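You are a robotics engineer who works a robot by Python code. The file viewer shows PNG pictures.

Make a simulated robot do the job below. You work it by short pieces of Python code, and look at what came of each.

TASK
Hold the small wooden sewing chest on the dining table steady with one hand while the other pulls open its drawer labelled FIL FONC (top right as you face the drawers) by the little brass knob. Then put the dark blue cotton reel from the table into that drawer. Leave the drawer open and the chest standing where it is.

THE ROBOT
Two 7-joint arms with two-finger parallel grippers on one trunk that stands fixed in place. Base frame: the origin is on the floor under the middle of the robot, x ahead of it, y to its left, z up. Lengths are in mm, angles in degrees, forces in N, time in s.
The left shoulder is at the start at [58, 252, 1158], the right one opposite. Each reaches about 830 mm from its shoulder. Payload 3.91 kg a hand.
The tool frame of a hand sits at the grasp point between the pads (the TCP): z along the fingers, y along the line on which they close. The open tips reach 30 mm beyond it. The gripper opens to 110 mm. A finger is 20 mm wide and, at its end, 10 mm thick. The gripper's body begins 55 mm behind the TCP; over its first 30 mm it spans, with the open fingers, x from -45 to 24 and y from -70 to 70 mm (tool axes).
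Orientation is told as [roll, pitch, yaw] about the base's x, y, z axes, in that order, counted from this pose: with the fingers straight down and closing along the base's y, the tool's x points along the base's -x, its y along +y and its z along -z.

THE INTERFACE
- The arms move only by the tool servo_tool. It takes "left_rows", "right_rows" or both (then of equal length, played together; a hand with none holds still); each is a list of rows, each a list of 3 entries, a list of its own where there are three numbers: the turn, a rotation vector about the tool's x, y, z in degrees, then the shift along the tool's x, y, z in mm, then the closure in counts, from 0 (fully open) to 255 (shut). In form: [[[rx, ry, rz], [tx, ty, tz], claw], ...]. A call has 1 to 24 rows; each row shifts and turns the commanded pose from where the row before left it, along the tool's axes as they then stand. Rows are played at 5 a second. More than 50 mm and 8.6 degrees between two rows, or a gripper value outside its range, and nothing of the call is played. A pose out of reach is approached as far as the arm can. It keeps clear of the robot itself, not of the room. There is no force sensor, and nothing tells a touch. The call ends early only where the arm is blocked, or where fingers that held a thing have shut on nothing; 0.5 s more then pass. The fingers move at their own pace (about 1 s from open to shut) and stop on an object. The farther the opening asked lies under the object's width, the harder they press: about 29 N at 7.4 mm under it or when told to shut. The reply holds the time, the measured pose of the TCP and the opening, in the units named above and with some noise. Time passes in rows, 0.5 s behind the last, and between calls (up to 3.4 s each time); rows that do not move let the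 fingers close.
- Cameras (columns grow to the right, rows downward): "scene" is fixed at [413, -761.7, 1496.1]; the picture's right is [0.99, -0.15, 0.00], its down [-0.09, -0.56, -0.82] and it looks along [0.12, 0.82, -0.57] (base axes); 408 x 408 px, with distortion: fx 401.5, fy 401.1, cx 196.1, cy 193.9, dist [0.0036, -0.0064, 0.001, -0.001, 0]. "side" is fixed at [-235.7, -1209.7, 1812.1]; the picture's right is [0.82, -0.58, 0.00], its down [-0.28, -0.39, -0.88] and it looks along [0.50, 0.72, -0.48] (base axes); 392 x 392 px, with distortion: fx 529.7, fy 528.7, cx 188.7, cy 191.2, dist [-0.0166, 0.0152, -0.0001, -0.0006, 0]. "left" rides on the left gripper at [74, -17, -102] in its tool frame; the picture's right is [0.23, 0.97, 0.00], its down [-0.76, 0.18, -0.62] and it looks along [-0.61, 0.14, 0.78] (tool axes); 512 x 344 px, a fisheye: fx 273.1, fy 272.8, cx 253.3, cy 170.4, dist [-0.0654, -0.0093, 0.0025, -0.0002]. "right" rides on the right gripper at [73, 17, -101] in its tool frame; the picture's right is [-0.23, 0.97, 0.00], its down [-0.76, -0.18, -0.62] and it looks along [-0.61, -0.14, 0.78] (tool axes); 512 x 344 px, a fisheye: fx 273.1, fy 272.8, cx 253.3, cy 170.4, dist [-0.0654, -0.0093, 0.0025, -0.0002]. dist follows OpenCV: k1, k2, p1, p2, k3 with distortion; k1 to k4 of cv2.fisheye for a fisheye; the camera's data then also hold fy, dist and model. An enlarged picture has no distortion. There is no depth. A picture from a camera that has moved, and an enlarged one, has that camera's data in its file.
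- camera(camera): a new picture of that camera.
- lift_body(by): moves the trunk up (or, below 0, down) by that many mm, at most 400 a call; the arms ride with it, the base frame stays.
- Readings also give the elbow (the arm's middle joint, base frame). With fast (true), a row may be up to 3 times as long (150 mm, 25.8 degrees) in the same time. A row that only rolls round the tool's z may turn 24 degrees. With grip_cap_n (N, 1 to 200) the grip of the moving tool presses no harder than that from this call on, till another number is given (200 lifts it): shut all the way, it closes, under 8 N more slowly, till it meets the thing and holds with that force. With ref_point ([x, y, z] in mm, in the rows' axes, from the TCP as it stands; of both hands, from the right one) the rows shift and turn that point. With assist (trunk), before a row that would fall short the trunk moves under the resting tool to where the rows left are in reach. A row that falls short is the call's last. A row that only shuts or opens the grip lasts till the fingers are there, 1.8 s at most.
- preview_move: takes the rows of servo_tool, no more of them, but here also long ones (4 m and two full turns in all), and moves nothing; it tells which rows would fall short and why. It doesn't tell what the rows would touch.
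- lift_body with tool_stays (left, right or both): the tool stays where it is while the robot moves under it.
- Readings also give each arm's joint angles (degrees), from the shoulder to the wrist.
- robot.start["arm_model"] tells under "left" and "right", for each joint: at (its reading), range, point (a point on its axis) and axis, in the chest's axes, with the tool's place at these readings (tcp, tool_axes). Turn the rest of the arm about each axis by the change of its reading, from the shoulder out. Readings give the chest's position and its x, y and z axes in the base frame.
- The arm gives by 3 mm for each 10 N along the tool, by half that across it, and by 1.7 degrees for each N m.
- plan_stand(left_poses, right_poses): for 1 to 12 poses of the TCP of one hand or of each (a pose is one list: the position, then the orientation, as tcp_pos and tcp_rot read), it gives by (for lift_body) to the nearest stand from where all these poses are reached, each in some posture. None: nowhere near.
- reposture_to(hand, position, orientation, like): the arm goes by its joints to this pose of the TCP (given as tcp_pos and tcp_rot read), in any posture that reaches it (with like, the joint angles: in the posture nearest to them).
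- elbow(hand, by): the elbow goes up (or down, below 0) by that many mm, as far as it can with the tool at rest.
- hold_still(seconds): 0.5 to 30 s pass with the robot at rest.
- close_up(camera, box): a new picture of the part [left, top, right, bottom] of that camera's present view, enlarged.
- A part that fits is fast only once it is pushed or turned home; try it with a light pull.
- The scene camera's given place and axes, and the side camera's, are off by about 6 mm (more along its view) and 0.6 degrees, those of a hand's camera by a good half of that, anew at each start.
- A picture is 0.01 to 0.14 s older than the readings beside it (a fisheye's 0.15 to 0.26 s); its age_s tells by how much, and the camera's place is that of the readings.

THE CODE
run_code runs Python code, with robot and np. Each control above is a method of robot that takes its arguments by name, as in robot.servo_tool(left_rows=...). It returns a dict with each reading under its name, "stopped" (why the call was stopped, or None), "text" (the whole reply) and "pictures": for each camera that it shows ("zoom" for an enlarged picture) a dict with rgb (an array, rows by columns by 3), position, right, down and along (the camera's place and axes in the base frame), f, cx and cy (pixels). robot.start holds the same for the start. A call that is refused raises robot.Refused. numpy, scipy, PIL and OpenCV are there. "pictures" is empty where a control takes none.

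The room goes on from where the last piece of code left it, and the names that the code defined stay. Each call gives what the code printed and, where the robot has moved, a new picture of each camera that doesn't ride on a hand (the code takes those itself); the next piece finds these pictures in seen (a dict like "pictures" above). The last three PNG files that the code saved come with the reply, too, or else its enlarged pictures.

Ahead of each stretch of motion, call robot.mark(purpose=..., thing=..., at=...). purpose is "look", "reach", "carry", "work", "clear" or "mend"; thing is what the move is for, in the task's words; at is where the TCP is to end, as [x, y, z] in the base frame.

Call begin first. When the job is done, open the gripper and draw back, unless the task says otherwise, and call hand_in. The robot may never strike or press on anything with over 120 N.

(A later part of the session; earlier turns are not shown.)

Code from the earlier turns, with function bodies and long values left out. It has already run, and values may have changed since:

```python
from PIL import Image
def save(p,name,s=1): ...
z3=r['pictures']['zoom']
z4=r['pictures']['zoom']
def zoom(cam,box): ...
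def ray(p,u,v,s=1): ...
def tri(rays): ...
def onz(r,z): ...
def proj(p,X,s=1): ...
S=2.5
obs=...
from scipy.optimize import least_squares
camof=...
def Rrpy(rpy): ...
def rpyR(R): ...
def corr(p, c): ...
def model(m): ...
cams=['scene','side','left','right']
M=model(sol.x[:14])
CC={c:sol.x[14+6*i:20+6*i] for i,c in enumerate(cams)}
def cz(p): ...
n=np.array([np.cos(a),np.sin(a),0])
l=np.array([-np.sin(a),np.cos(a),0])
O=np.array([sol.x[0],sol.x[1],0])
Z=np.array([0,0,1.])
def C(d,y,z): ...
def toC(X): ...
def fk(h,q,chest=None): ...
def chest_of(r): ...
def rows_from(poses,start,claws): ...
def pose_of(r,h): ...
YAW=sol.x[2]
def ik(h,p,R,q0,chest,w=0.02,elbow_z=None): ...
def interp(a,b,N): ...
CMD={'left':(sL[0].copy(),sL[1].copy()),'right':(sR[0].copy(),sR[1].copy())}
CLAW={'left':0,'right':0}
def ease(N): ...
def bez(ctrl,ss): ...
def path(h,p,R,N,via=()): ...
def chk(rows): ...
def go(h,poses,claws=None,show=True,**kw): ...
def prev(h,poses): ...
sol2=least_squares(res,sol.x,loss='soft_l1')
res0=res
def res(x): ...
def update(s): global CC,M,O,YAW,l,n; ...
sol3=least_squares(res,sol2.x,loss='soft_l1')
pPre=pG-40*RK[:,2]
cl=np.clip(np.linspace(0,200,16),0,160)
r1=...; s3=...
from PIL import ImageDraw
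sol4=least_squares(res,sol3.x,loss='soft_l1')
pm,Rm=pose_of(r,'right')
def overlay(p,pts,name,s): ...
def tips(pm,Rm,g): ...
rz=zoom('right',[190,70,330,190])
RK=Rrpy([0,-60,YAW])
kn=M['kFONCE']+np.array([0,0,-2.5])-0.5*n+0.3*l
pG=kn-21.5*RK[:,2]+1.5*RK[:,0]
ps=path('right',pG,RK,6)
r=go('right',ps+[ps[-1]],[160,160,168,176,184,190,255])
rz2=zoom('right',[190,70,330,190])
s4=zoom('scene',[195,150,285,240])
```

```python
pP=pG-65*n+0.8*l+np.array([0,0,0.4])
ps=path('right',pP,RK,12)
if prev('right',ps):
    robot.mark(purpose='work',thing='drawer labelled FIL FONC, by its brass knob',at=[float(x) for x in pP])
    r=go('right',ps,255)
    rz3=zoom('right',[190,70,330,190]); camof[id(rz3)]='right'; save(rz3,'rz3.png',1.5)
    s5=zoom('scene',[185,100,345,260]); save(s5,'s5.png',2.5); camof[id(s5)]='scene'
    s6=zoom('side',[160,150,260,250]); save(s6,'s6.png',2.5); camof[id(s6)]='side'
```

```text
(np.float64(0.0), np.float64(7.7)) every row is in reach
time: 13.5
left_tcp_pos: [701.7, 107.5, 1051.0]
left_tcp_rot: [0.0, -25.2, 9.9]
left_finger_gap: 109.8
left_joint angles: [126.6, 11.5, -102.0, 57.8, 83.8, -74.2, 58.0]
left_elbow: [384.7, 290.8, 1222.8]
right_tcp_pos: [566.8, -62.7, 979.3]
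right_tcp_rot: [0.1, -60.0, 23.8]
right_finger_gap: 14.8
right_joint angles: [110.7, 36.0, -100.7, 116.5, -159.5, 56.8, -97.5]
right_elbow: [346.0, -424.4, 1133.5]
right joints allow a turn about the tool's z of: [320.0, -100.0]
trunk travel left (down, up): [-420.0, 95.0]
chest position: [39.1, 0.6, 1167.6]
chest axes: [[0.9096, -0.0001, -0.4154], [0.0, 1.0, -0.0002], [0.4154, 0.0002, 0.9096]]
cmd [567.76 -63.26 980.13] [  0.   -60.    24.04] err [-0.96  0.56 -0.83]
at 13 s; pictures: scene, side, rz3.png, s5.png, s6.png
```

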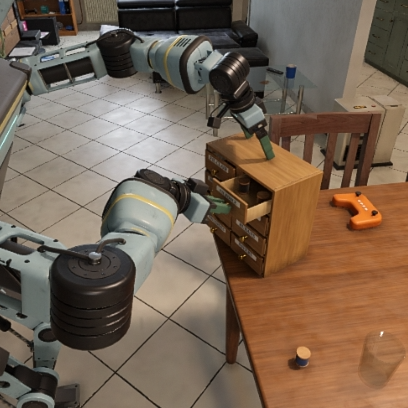

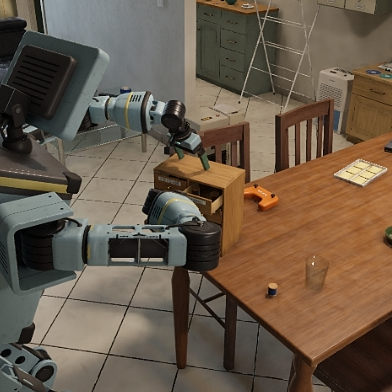

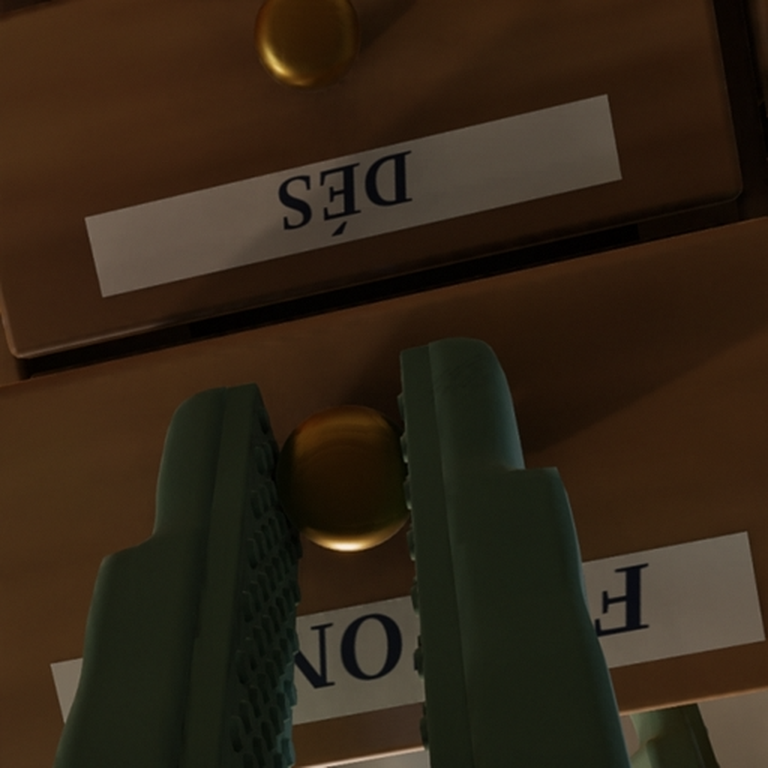

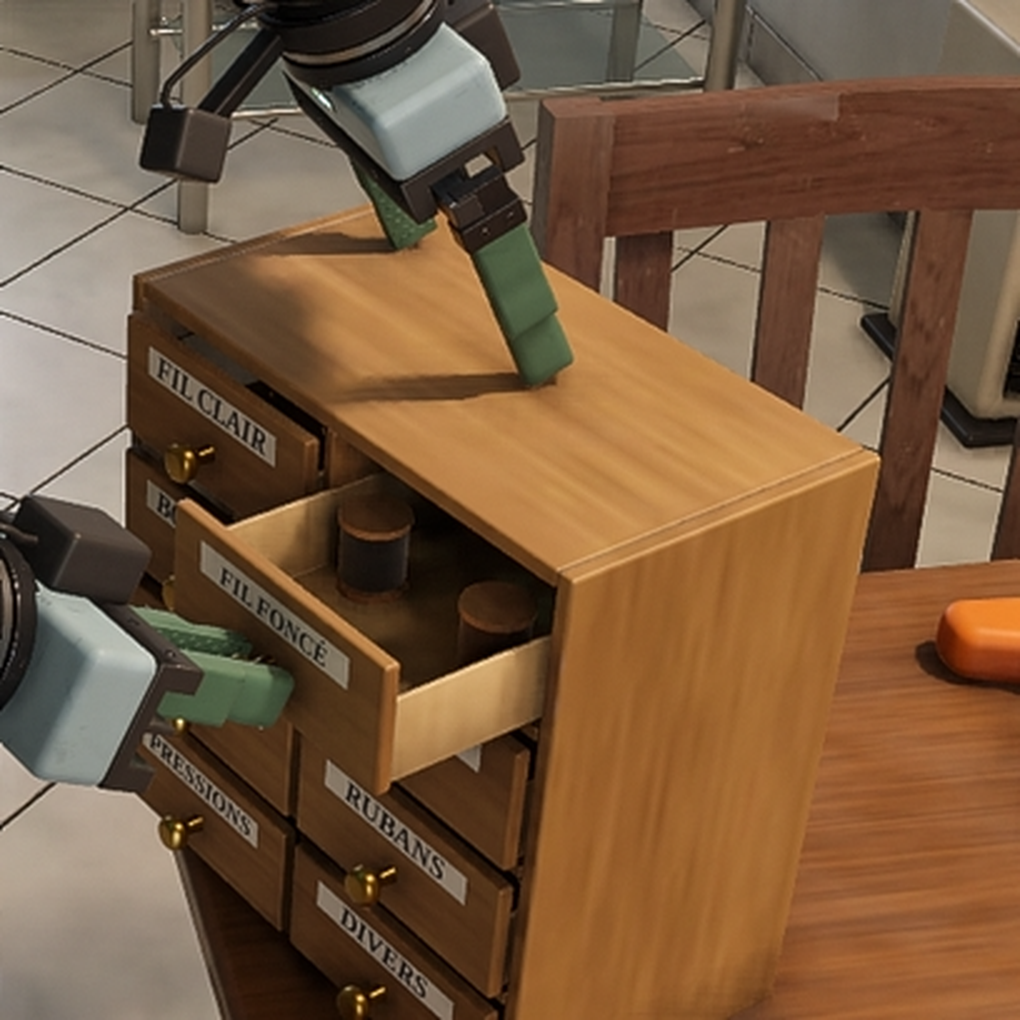

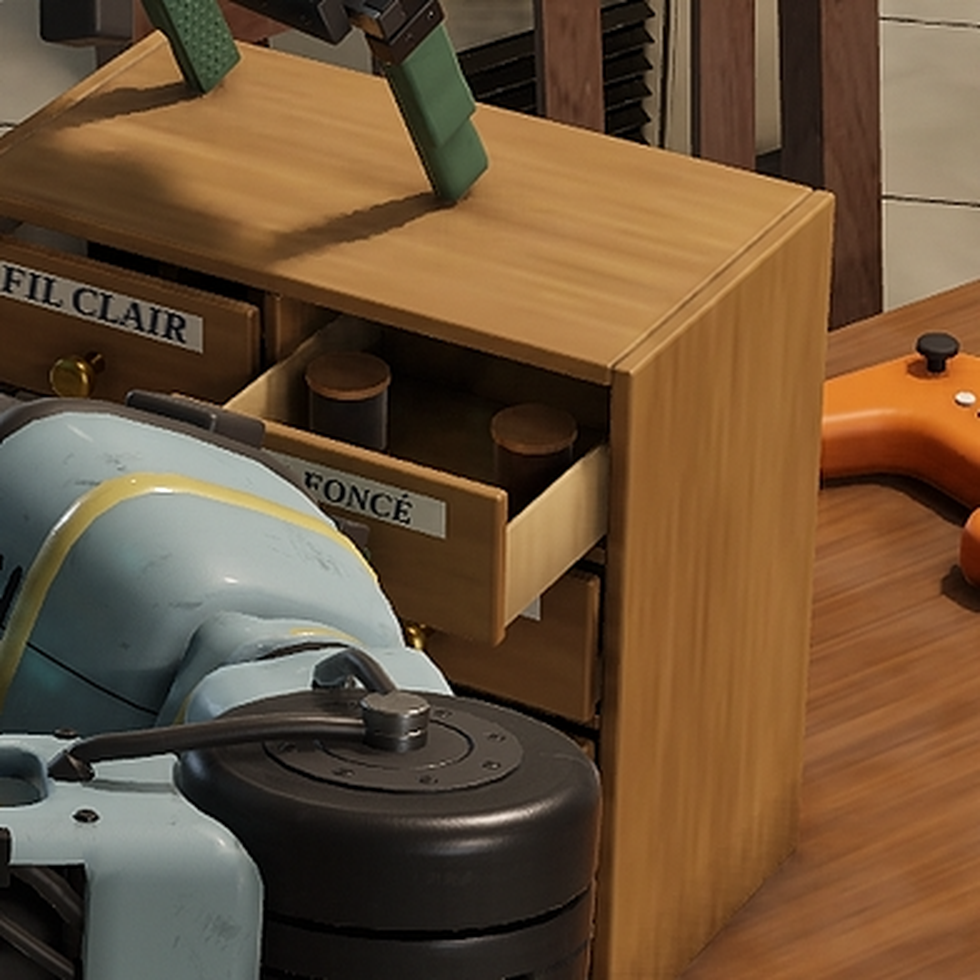

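```python
s7=zoom('scene',[208,168,278,238]); camof[id(s7)]='scene'
def bright(p,name,s,g=0.6):
    im=Image.fromarray((255*(p['rgb']/255.)**g).astype(np.uint8)); im.resize((int(im.width*s),int(im.height*s)),Image.LANCZOS).save(name)
bright(s7,'s7.png',2.5)
for nm,o in {'reelA':[(s5,375,515,S),(s6,347,373,S)],'reelB':[(s5,498,605,S),(s6,533,425,S)],'side top front':[(s5,398,697,S),(s6,508,526,S)],'side bottom front':[(s5,391,781,S),(s6,505,626,S)],'front TR':[(s5,388,665,S),(s6,501,496,S)],'side top back':[(s5,551,637,S),(s6,608,445,S)]}.items():
    X,e=tri([ray(cz(p),u,v,s) for p,u,v,s in o]); print(nm,toC(X),e)
```

```text
reelA [ -0.83 -29.53 990.89] [0.4, 0.4]
reelB [ -1.01 -99.52 991.  ] [0.7, 0.7]
side top front [ -68.12 -126.84  994.71] [0.8, 0.8]
side bottom front [ -67.51 -126.26  958.08] [0.5, 0.5]
front TR [ -72.91 -126.29 1008.48] [0.1, 0.1]
side top back [   0.53 -125.81  991.21] [0.0, 0.0]
at 13 s; pictures: s7.png
```

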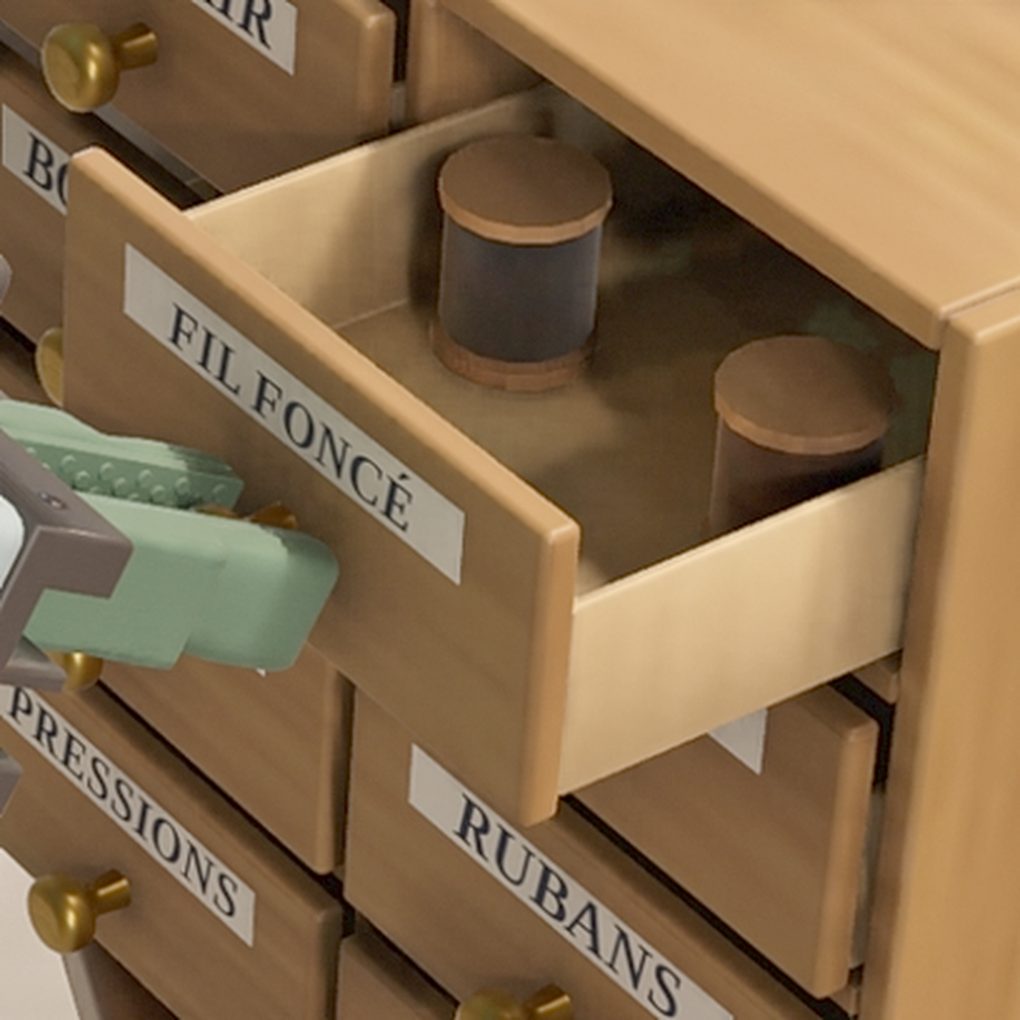

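```python
pP2=pP-25*n+0.3*l
ps=path('right',pP2,RK,6)
if prev('right',ps):
    robot.mark(purpose='work',thing='drawer labelled FIL FONC, by its brass knob',at=[float(x) for x in pP2])
    r=go('right',ps,255)
    s8=zoom('scene',[185,100,345,260]); save(s8,'s8.png',2.5); camof[id(s8)]='scene'
    s9=zoom('side',[160,150,260,250]); save(s9,'s9.png',2.5); camof[id(s9)]='side'
```

```text
(np.float64(0.0), np.float64(5.7)) every row is in reach
time: 15.0
left_tcp_pos: [701.7, 107.5, 1051.0]
left_tcp_rot: [0.0, -25.2, 9.9]
left_finger_gap: 109.8
left_joint angles: [126.6, 11.5, -102.0, 57.8, 83.8, -74.2, 58.1]
left_elbow: [384.7, 290.8, 1222.8]
right_tcp_pos: [544.4, -72.4, 980.5]
right_tcp_rot: [0.2, -60.0, 23.8]
right_finger_gap: 14.8
right_joint angles: [110.1, 38.8, -100.8, 121.8, -161.0, 59.4, -96.6]
right_elbow: [334.1, -434.7, 1133.4]
right joints allow a turn about the tool's z of: [320.0, -100.0]
trunk travel left (down, up): [-420.0, 95.0]
chest position: [39.2, 0.7, 1167.6]
chest axes: [[0.9096, -0.0001, -0.4155], [0.0, 1.0, -0.0002], [0.4155, 0.0002, 0.9096]]
cmd [544.81 -73.17 980.13] [  0.   -60.    24.04] err [-0.41  0.77  0.37]
at 15 s; pictures: scene, side, s8.png, s9.png
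```

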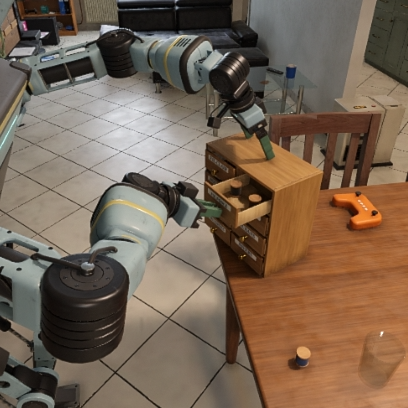

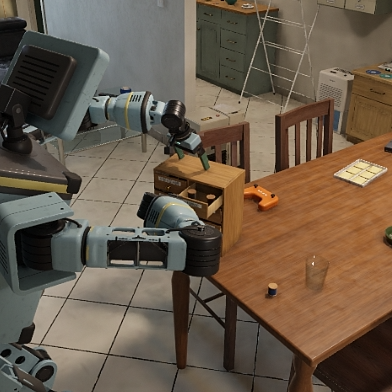

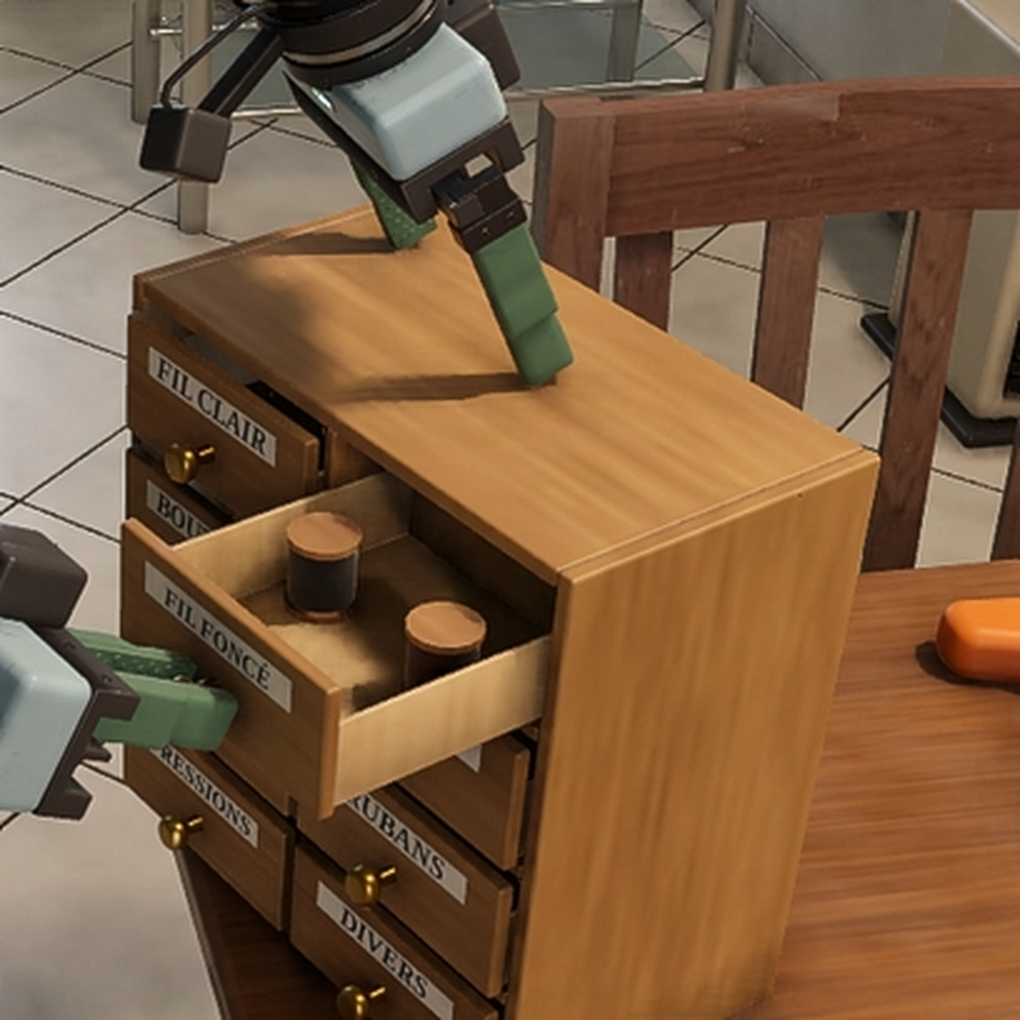

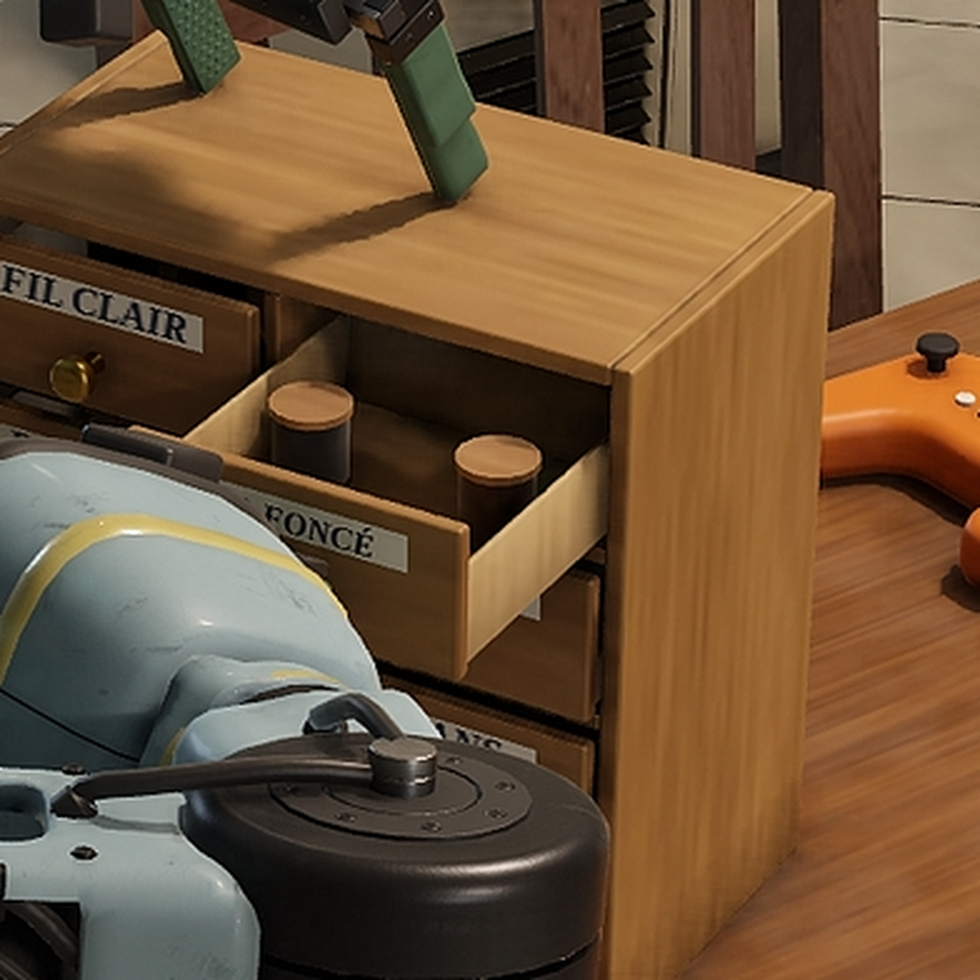

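```python
N=7
pB=pP2-32*n+np.array([0,0,8.])
psR=[CMD['right']]+path('right',pB,RK,N)
pLr=np.array([600.,190,1150]); RLr=Rrpy([0,-25,10])
psL=[CMD['left']]+path('left',pLr,RLr,N,via=[CMD['left'][0]+np.array([-12,0,80.])])
rowsR=rows_from(psR,CMD['right'],[165]+list(np.linspace(155,115,N))); rowsL=rows_from(psL,CMD['left'],0)
RR=Rrpy([0,-20,5])
reel=M['reeltop'].copy()
pR=np.array([reel[0],reel[1],771.])-18.7*RR[:,2]; pRpre=pR-60*RR[:,2]
t=robot.preview_move(left_rows=rowsL,right_rows=rowsR)['text']; print(chk(rowsR),chk(rowsL),t)
t2=robot.preview_move(right_rows=rows_from([(pB,RK),(pRpre,RR),(pR,RR)],CMD['right'],0))['text']; print(t2)
if 'every row is in reach' in t and 'every row is in reach' in t2:
    robot.mark(purpose='clear',thing='brass knob and sewing chest',at=[float(x) for x in pB])
    r=robot.servo_tool(left_rows=rowsL,right_rows=rowsR); print(r['text'])
    CMD['right']=psR[-1]; CMD['left']=psL[-1]; CLAW['right']=115
    print('errL',np.array(r['left_tcp_pos'])-pLr,'errR',np.array(r['right_tcp_pos'])-pB)
    if not r['stopped'] and np.linalg.norm(np.array(r['right_tcp_pos'])-pB)<5:
        ps=path('right',pRpre,RR,13,via=[pB-110*l,pRpre-100*RR[:,2]])
        print(np.array([toC(p) for p,_ in ps]))
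        if prev('right',ps):
            robot.mark(purpose='reach',thing='dark blue cotton reel',at=[float(x) for x in pR])
            r=go('right',ps,115)
            r2=robot.camera(camera='right')['pictures']['right']; save(r2,'r2.png',2); camof[id(r2)]='right'
            s10=zoom('scene',[250,280,350,380]); camof[id(s10)]='scene'; overlay(s10,tips(*pose_of(r,'right'),r['right_finger_gap'])+[reel],'s10.png',2.5)
            s11=zoom('side',[225,220,310,305]); camof[id(s11)]='side'; overlay(s11,tips(*pose_of(r,'right'),r['right_finger_gap'])+[reel],'s11.png',2.5)
```

```text
(np.float64(0.0), np.float64(6.7)) (np.float64(0.0), np.float64(36.7)) every row is in reach
every row is in reach
time: 17.9
left_tcp_pos: [597.9, 189.0, 1149.6]
left_tcp_rot: [0.0, -25.1, 10.0]
left_finger_gap: 109.8
left_joint angles: [139.6, 33.7, -98.2, 90.2, 87.9, -85.4, 65.6]
left_elbow: [325.0, 413.5, 1281.9]
right_tcp_pos: [514.4, -87.0, 988.5]
right_tcp_rot: [0.0, -60.1, 23.8]
right_finger_gap: 60.8
right_joint angles: [111.1, 42.3, -101.7, 128.9, -161.9, 62.8, -95.0]
right_elbow: [322.3, -452.9, 1135.4]
left joints allow a turn about the tool's z of: [230.0, -100.0]
right joints allow a turn about the tool's z of: [320.0, -90.0]
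trunk travel left (down, up): [-420.0, 95.0]
chest position: [38.7, -0.0, 1167.7]
chest axes: [[0.9098, 0.0, -0.4151], [0.0, 1.0, 0.0], [0.4151, 0.0, 0.9098]]
errL [-2.1 -1.  -0.4] errR [-1.18 -0.79  0.37]
[[-164.86  -73.64  987.99]
 [-164.51  -91.21  987.14]
 [-163.59 -115.29  984.84]
 [-161.81 -144.69  980.36]
 [-158.97 -177.83  973.09]
 [-154.93 -212.76  962.61]
 [-149.67 -247.29  948.73]
 [-143.27 -279.05  931.54]
 [-135.99 -305.63  911.61]
 [-128.37 -325.05  890.39]
 [-121.31 -336.65  870.41]
 [-115.8  -341.93  854.59]
 [-112.48 -343.62  844.95]]
(np.float64(4.8), np.float64(37.6)) every row is in reach
time: 21.0
left_tcp_pos: [597.9, 189.0, 1149.5]
left_tcp_rot: [0.0, -25.1, 10.0]
left_finger_gap: 109.8
left_joint angles: [139.8, 33.7, -98.1, 90.2, 87.9, -85.6, 65.6]
left_elbow: [323.1, 412.0, 1277.8]
right_tcp_pos: [678.6, -320.0, 846.3]
right_tcp_rot: [0.0, -20.1, 5.0]
right_finger_gap: 60.8
right_joint angles: [110.8, 36.8, -109.3, 64.0, -92.4, 50.7, -153.8]
right_elbow: [340.2, -431.6, 1127.5]
right joints allow a turn about the tool's z of: [320.0, -10.0]
trunk travel left (down, up): [-420.0, 95.0]
chest position: [39.8, 0.4, 1166.9]
chest axes: [[0.9088, 0.0, -0.4173], [0.0, 1.0, 0.0], [0.4173, 0.0, 0.9088]]
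cmd [ 677.65 -320.85  844.95] [ -0. -20.   5.] err [0.95 0.85 1.35]
at 21 s; pictures: scene, side, r2.png, s10.png, s11.png
```

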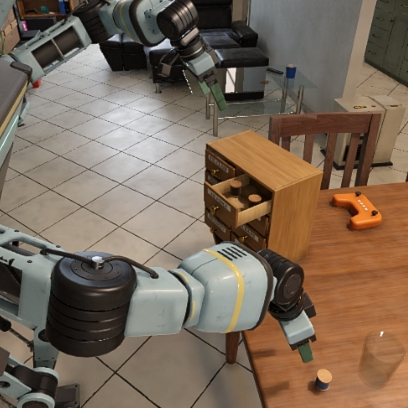

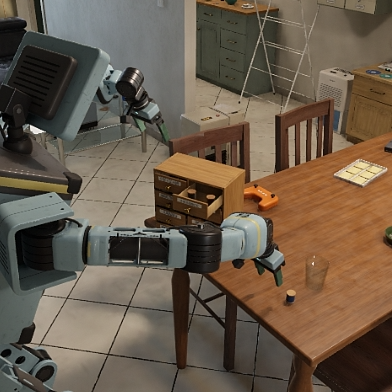

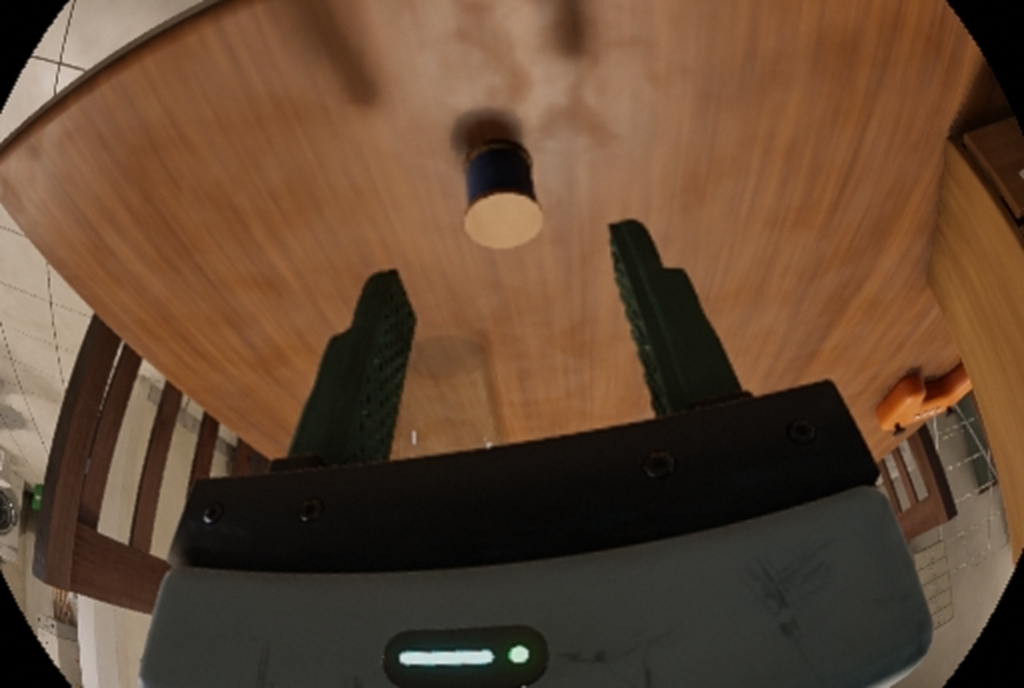

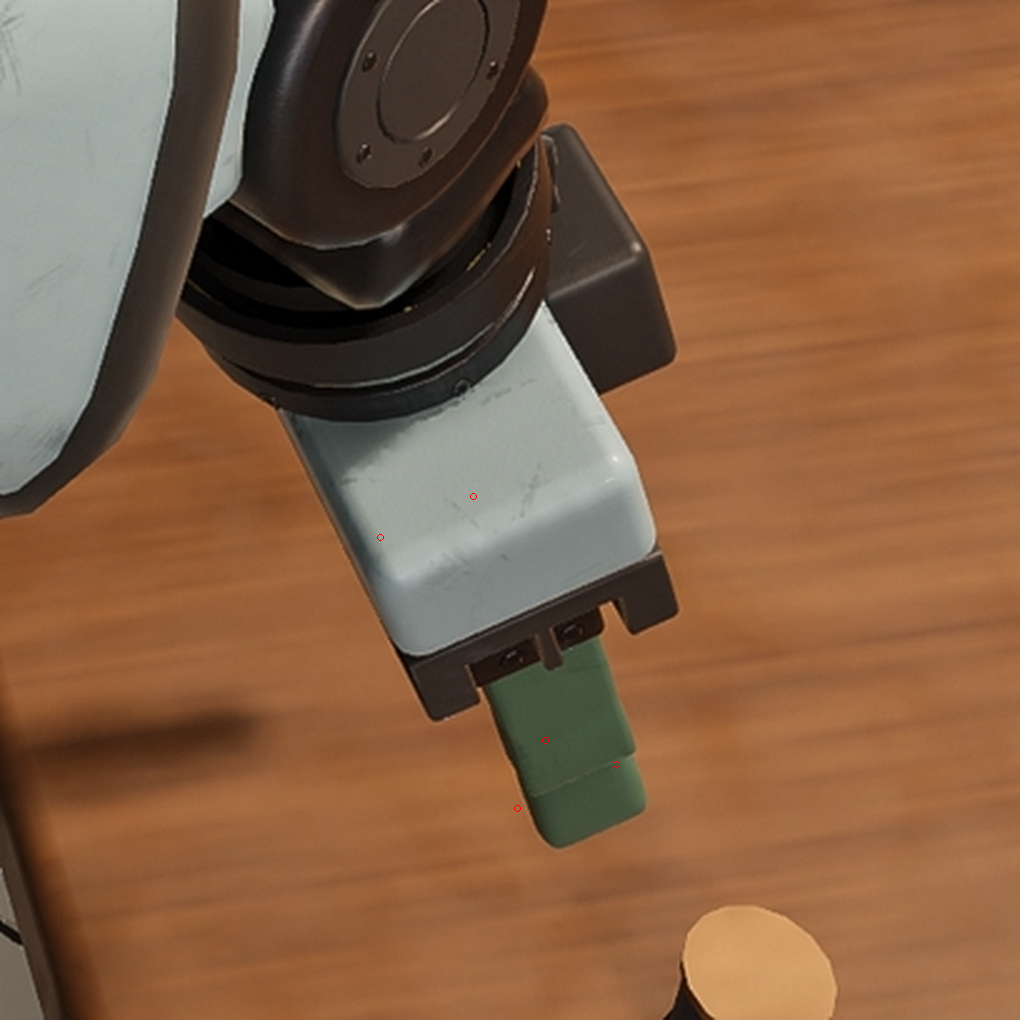

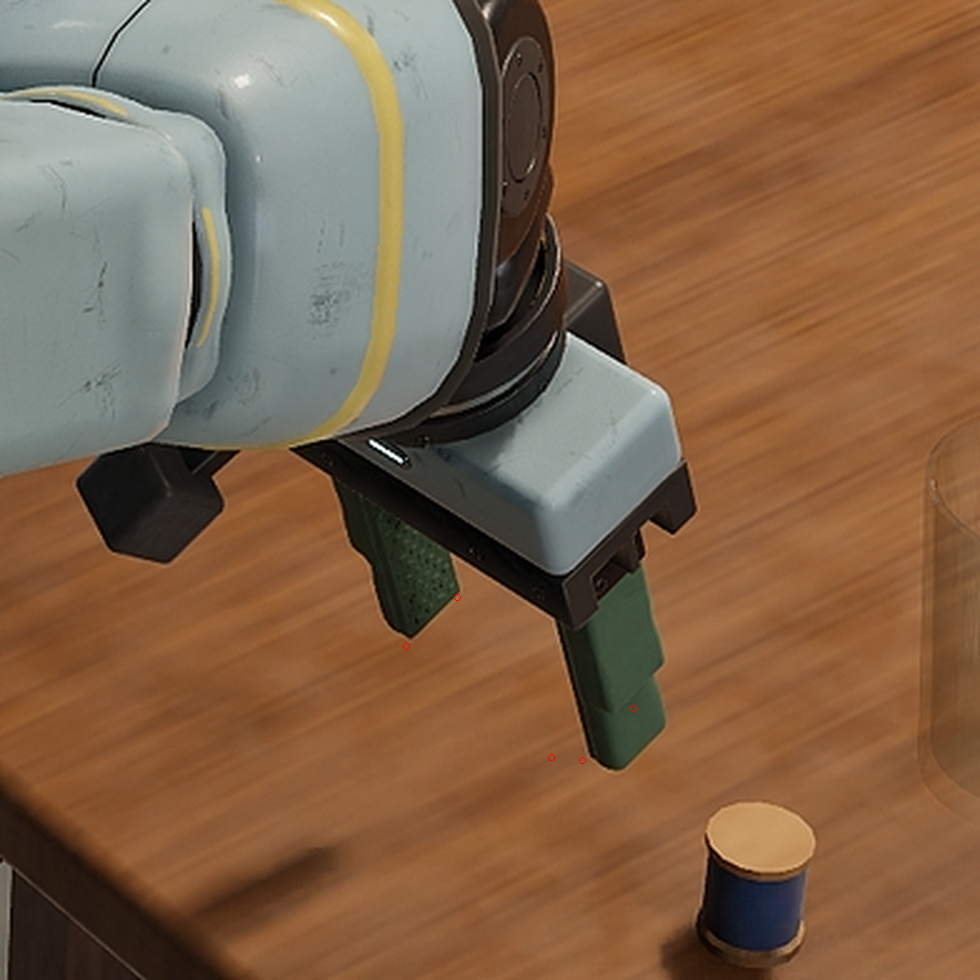

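```python
print('older hand picture',onz(ray(cz(r2),503,220,2),reel[2]), r2['age_s'])
X,e=tri([ray(cz(s10),759,967,S),ray(cz(s11),761,837,S)]); print('fixed',X,e)
rr_=robot.camera(camera='right'); r3=rr_['pictures']['right']; save(r3,'r3.png',2); camof[id(r3)]='right'; print(rr_['text'])
s12=zoom('scene',[288,308,388,408]); camof[id(s12)]='scene'; save(s12,'s12.png',2.5)
s13=zoom('side',[255,240,335,320]); camof[id(s13)]='side'; save(s13,'s13.png',2.5)
print(proj(cz(r3),X,2),proj(cz(s12),X,S),proj(cz(s13),X,S))
```

```text
older hand picture [ 702.06 -320.43  784.35] 0.199
fixed [ 727.07 -371.21  783.67] [1.5, 1.5]
taken
[384.64 283.87] [376.95 688.96] [435.67 639.84]
at 21 s; pictures: r3.png, s12.png, s13.png
```

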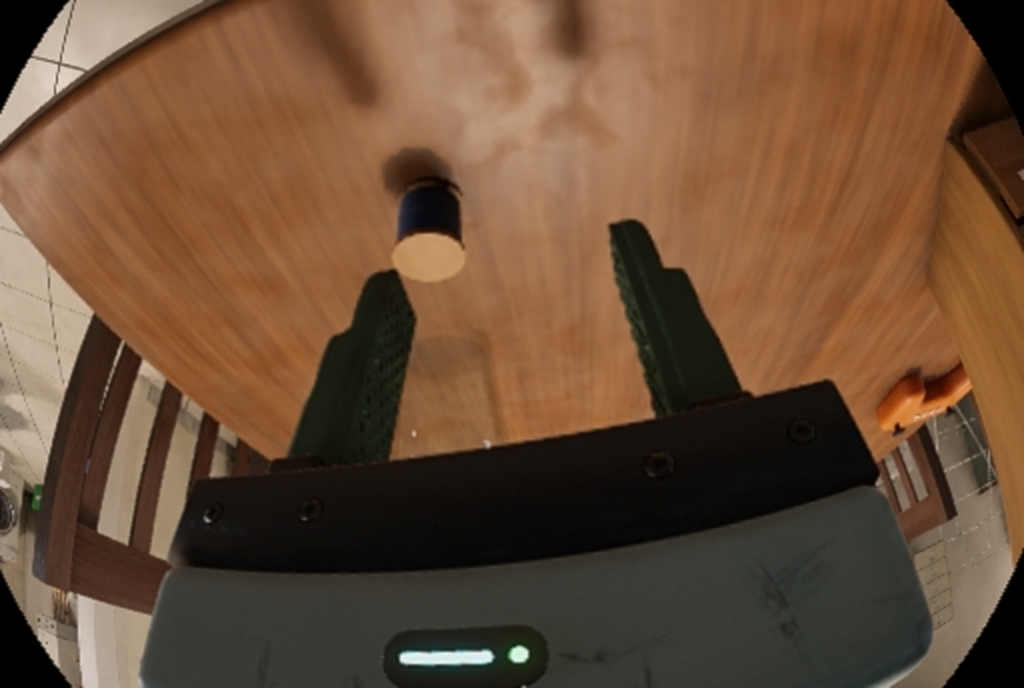

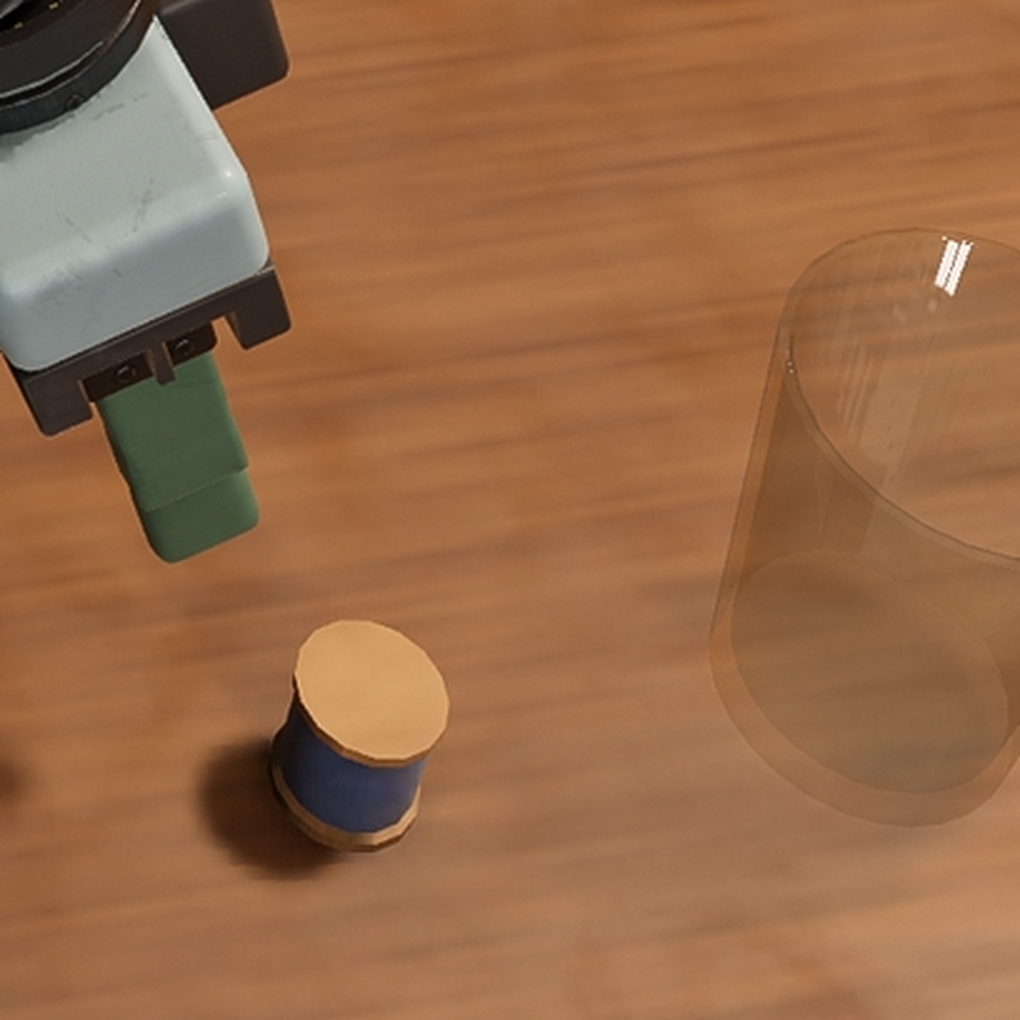

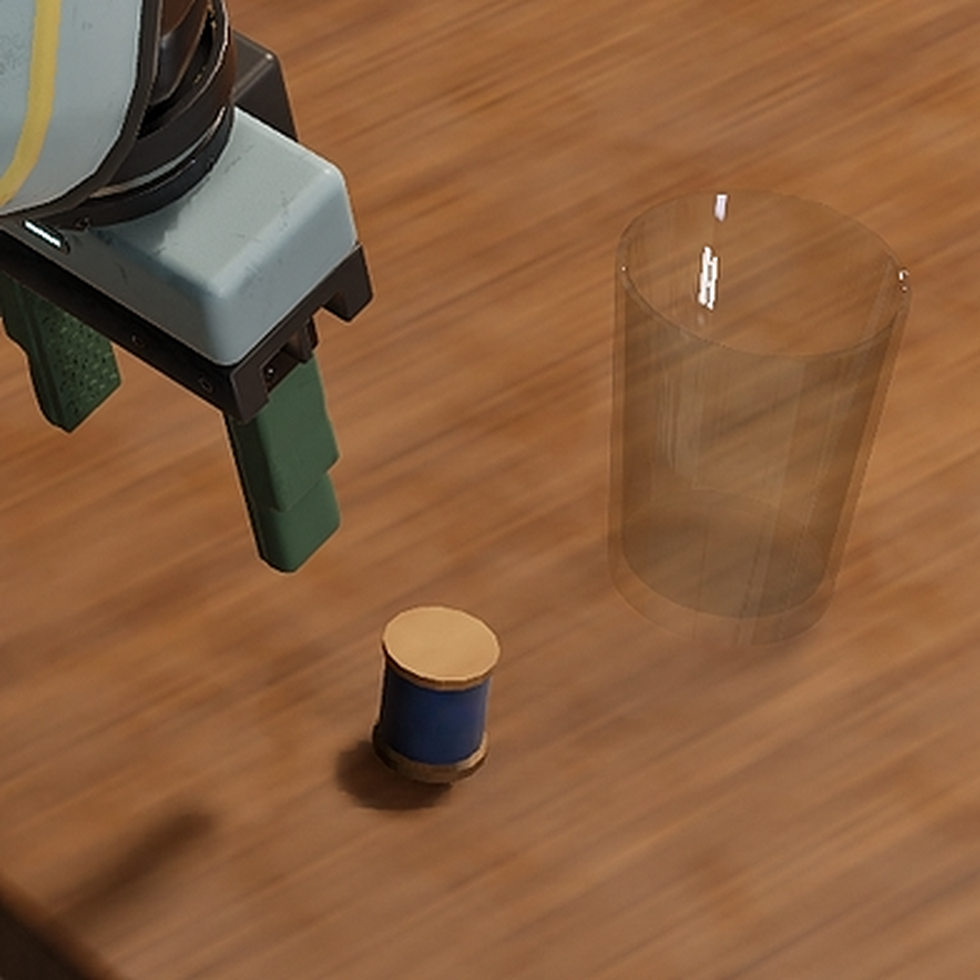

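```python
r=robot.hold_still(seconds=0.5)
r4=robot.camera(camera='right')['pictures']['right']; save(r4,'r4.png',2); camof[id(r4)]='right'
s14=zoom('scene',[288,308,388,408]); camof[id(s14)]='scene'; save(s14,'s14.png',2.5)
X,e=tri([ray(cz(s12),372,689,S),ray(cz(s13),441,643,S)]); print('fixed',X,e)
X0,e=tri([ray(cz(z3),207,178,1),ray(cz(z4),224,349,2)]); print('fixed before',X0,e)
for pr,yw in ((-20,0),(-24,-5),(-26,-5),(-30,-5)):
    R_=Rrpy([0,pr,yw]); p_=np.array([X[0],X[1],771.])-19*R_[:,2]
    q,e=ik('right',p_,R_,np.array(r['right_joint angles']),chest_of(r))
    print(pr,yw,q,round(e,2),robot.preview_move(right_rows=rows_from([(p_-50*R_[:,2],R_),(p_,R_)],CMD['right'],115))['text'])
```

```text
fixed [ 725.71 -372.99  785.35] [0.9, 0.9]
fixed before [ 704.22 -318.86  784.98] [0.1, 0.1]
-20 0 [  98.37   25.6   -96.24   31.09  -89.77   49.97 -172.  ] 4.41 right hand would fall short: row 2 (row 2: joint 7 at its end (1 is at the shoulder); short by 8.0 mm and 0.0 degrees; another posture of the arm reaches the last pose; with assist the robot looks for a place from which the rows are in reach)
-24 -5 [ 100.82   27.73 -105.56   37.14  -87.8    43.91 -161.29] 0.02 every row is in reach
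-26 -5 [ 101.28   29.44 -106.96   40.97  -90.23   41.2  -157.47] 0.01 every row is in reach
-30 -5 [ 101.98   32.1  -109.37   47.09  -96.14   36.18 -149.66] 0.0 every row is in reach
at 22 s; pictures: scene, side, r4.png, s14.png
```

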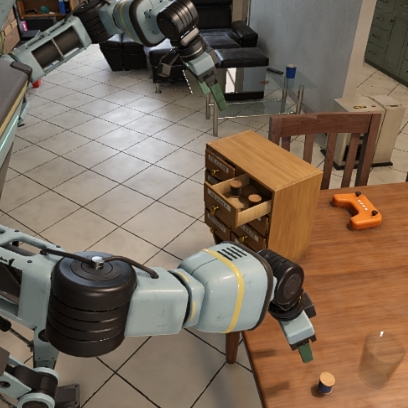

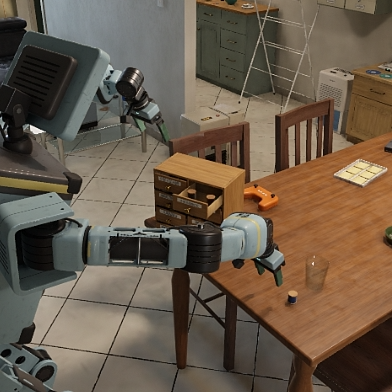

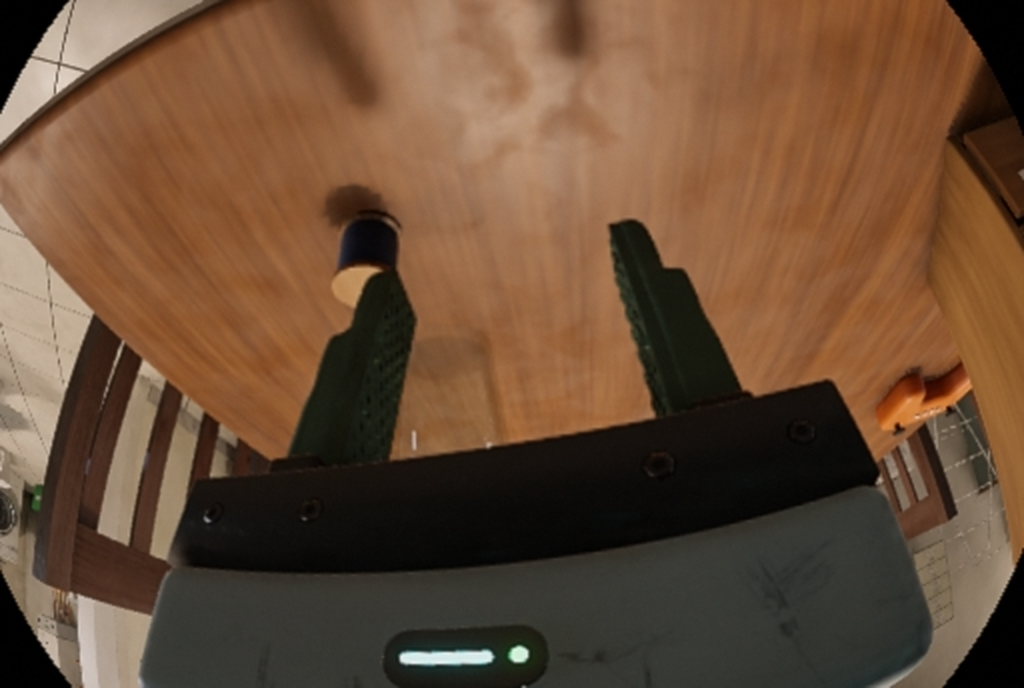

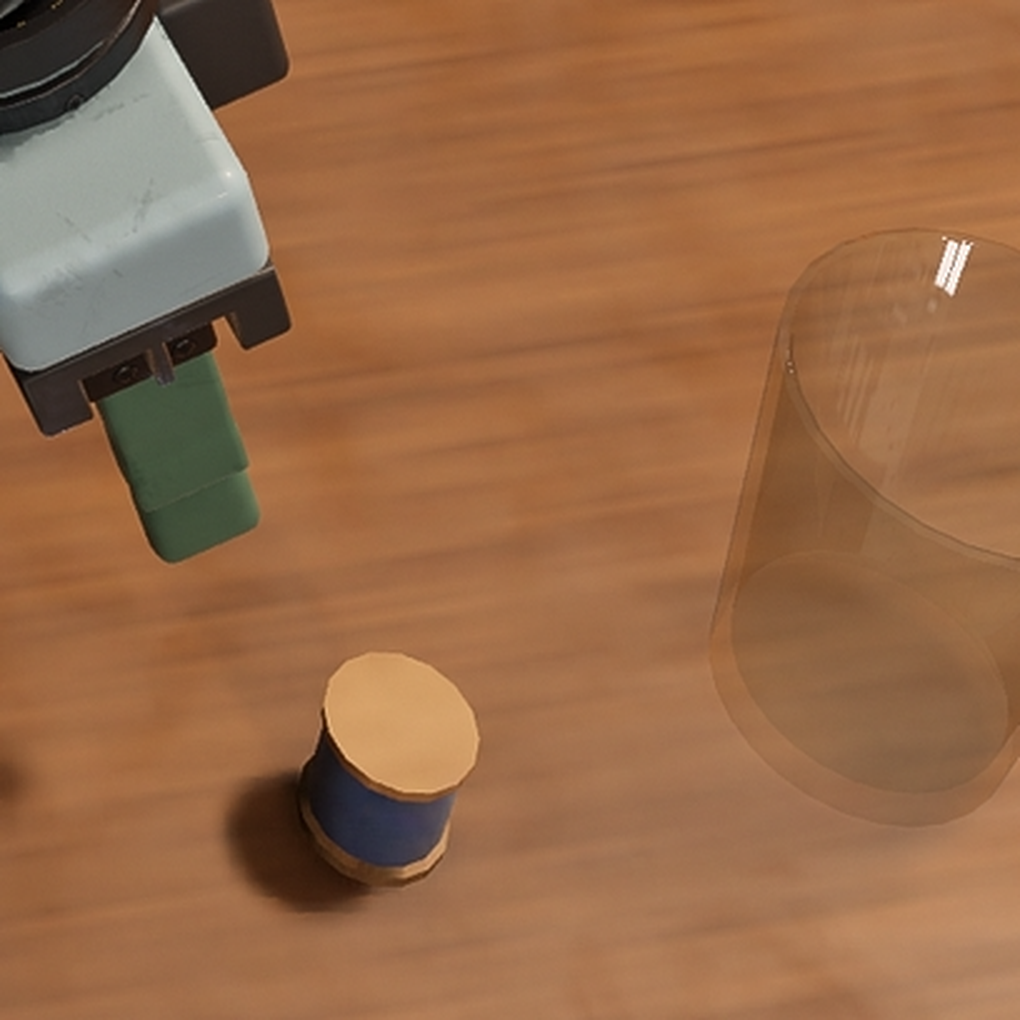

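```python
s15=zoom('side',[255,240,335,320]); camof[id(s15)]='side'
s16=zoom('scene',[288,308,388,408]); camof[id(s16)]='scene'
X=onz(ray(cz(s14),402,723,S),785.0); print(X)
r5=zoom('right',[130,80,230,180]); camof[id(r5)]='right'
ring=[X+14*np.array([np.cos(t),np.sin(t),0]) for t in np.linspace(0,2*np.pi,12,endpoint=False)]
ring2=[p-32*Z for p in ring]
overlay(s15,ring+ring2,'s15.png',2.5); overlay(s16,ring+ring2,'s16.png',2.5); overlay(r5,ring+ring2,'r5.png',2)
for pr,yw in ((-24,-5),(-25,-8),(-26,-8),(-28,-8),(-30,-8)):
    R_=Rrpy([0,pr,yw]); p_=np.array([X[0],X[1],770.])-19*R_[:,2]
    q,e=ik('right',p_,R_,np.array(r['right_joint angles']),chest_of(r))
    print(pr,yw,q,round(e,2),robot.preview_move(right_rows=rows_from([(p_-50*R_[:,2],R_),(p_,R_)],CMD['right'],115))['text'])
```

```text
[ 728.3  -379.08  785.  ]
-24 -5 [ 100.09   26.81 -104.4    33.93  -86.49   44.18 -164.37] 0.02 every row is in reach
-25 -8 [ 100.73   27.46 -106.31   36.47  -88.95   42.95 -157.54] 0.02 every row is in reach
-26 -8 [ 100.99   28.34 -107.08   38.49  -90.27   41.61 -155.46] 0.01 every row is in reach
-28 -8 [ 101.45   29.86 -108.48   42.03  -93.15   39.06 -151.31] 0.01 every row is in reach
-30 -8 [ 101.81   31.14 -109.68   45.07  -96.48   36.69 -147.07] 0.0 every row is in reach
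at 22 s; pictures: scene, side, s15.png, s16.png, r5.png
```

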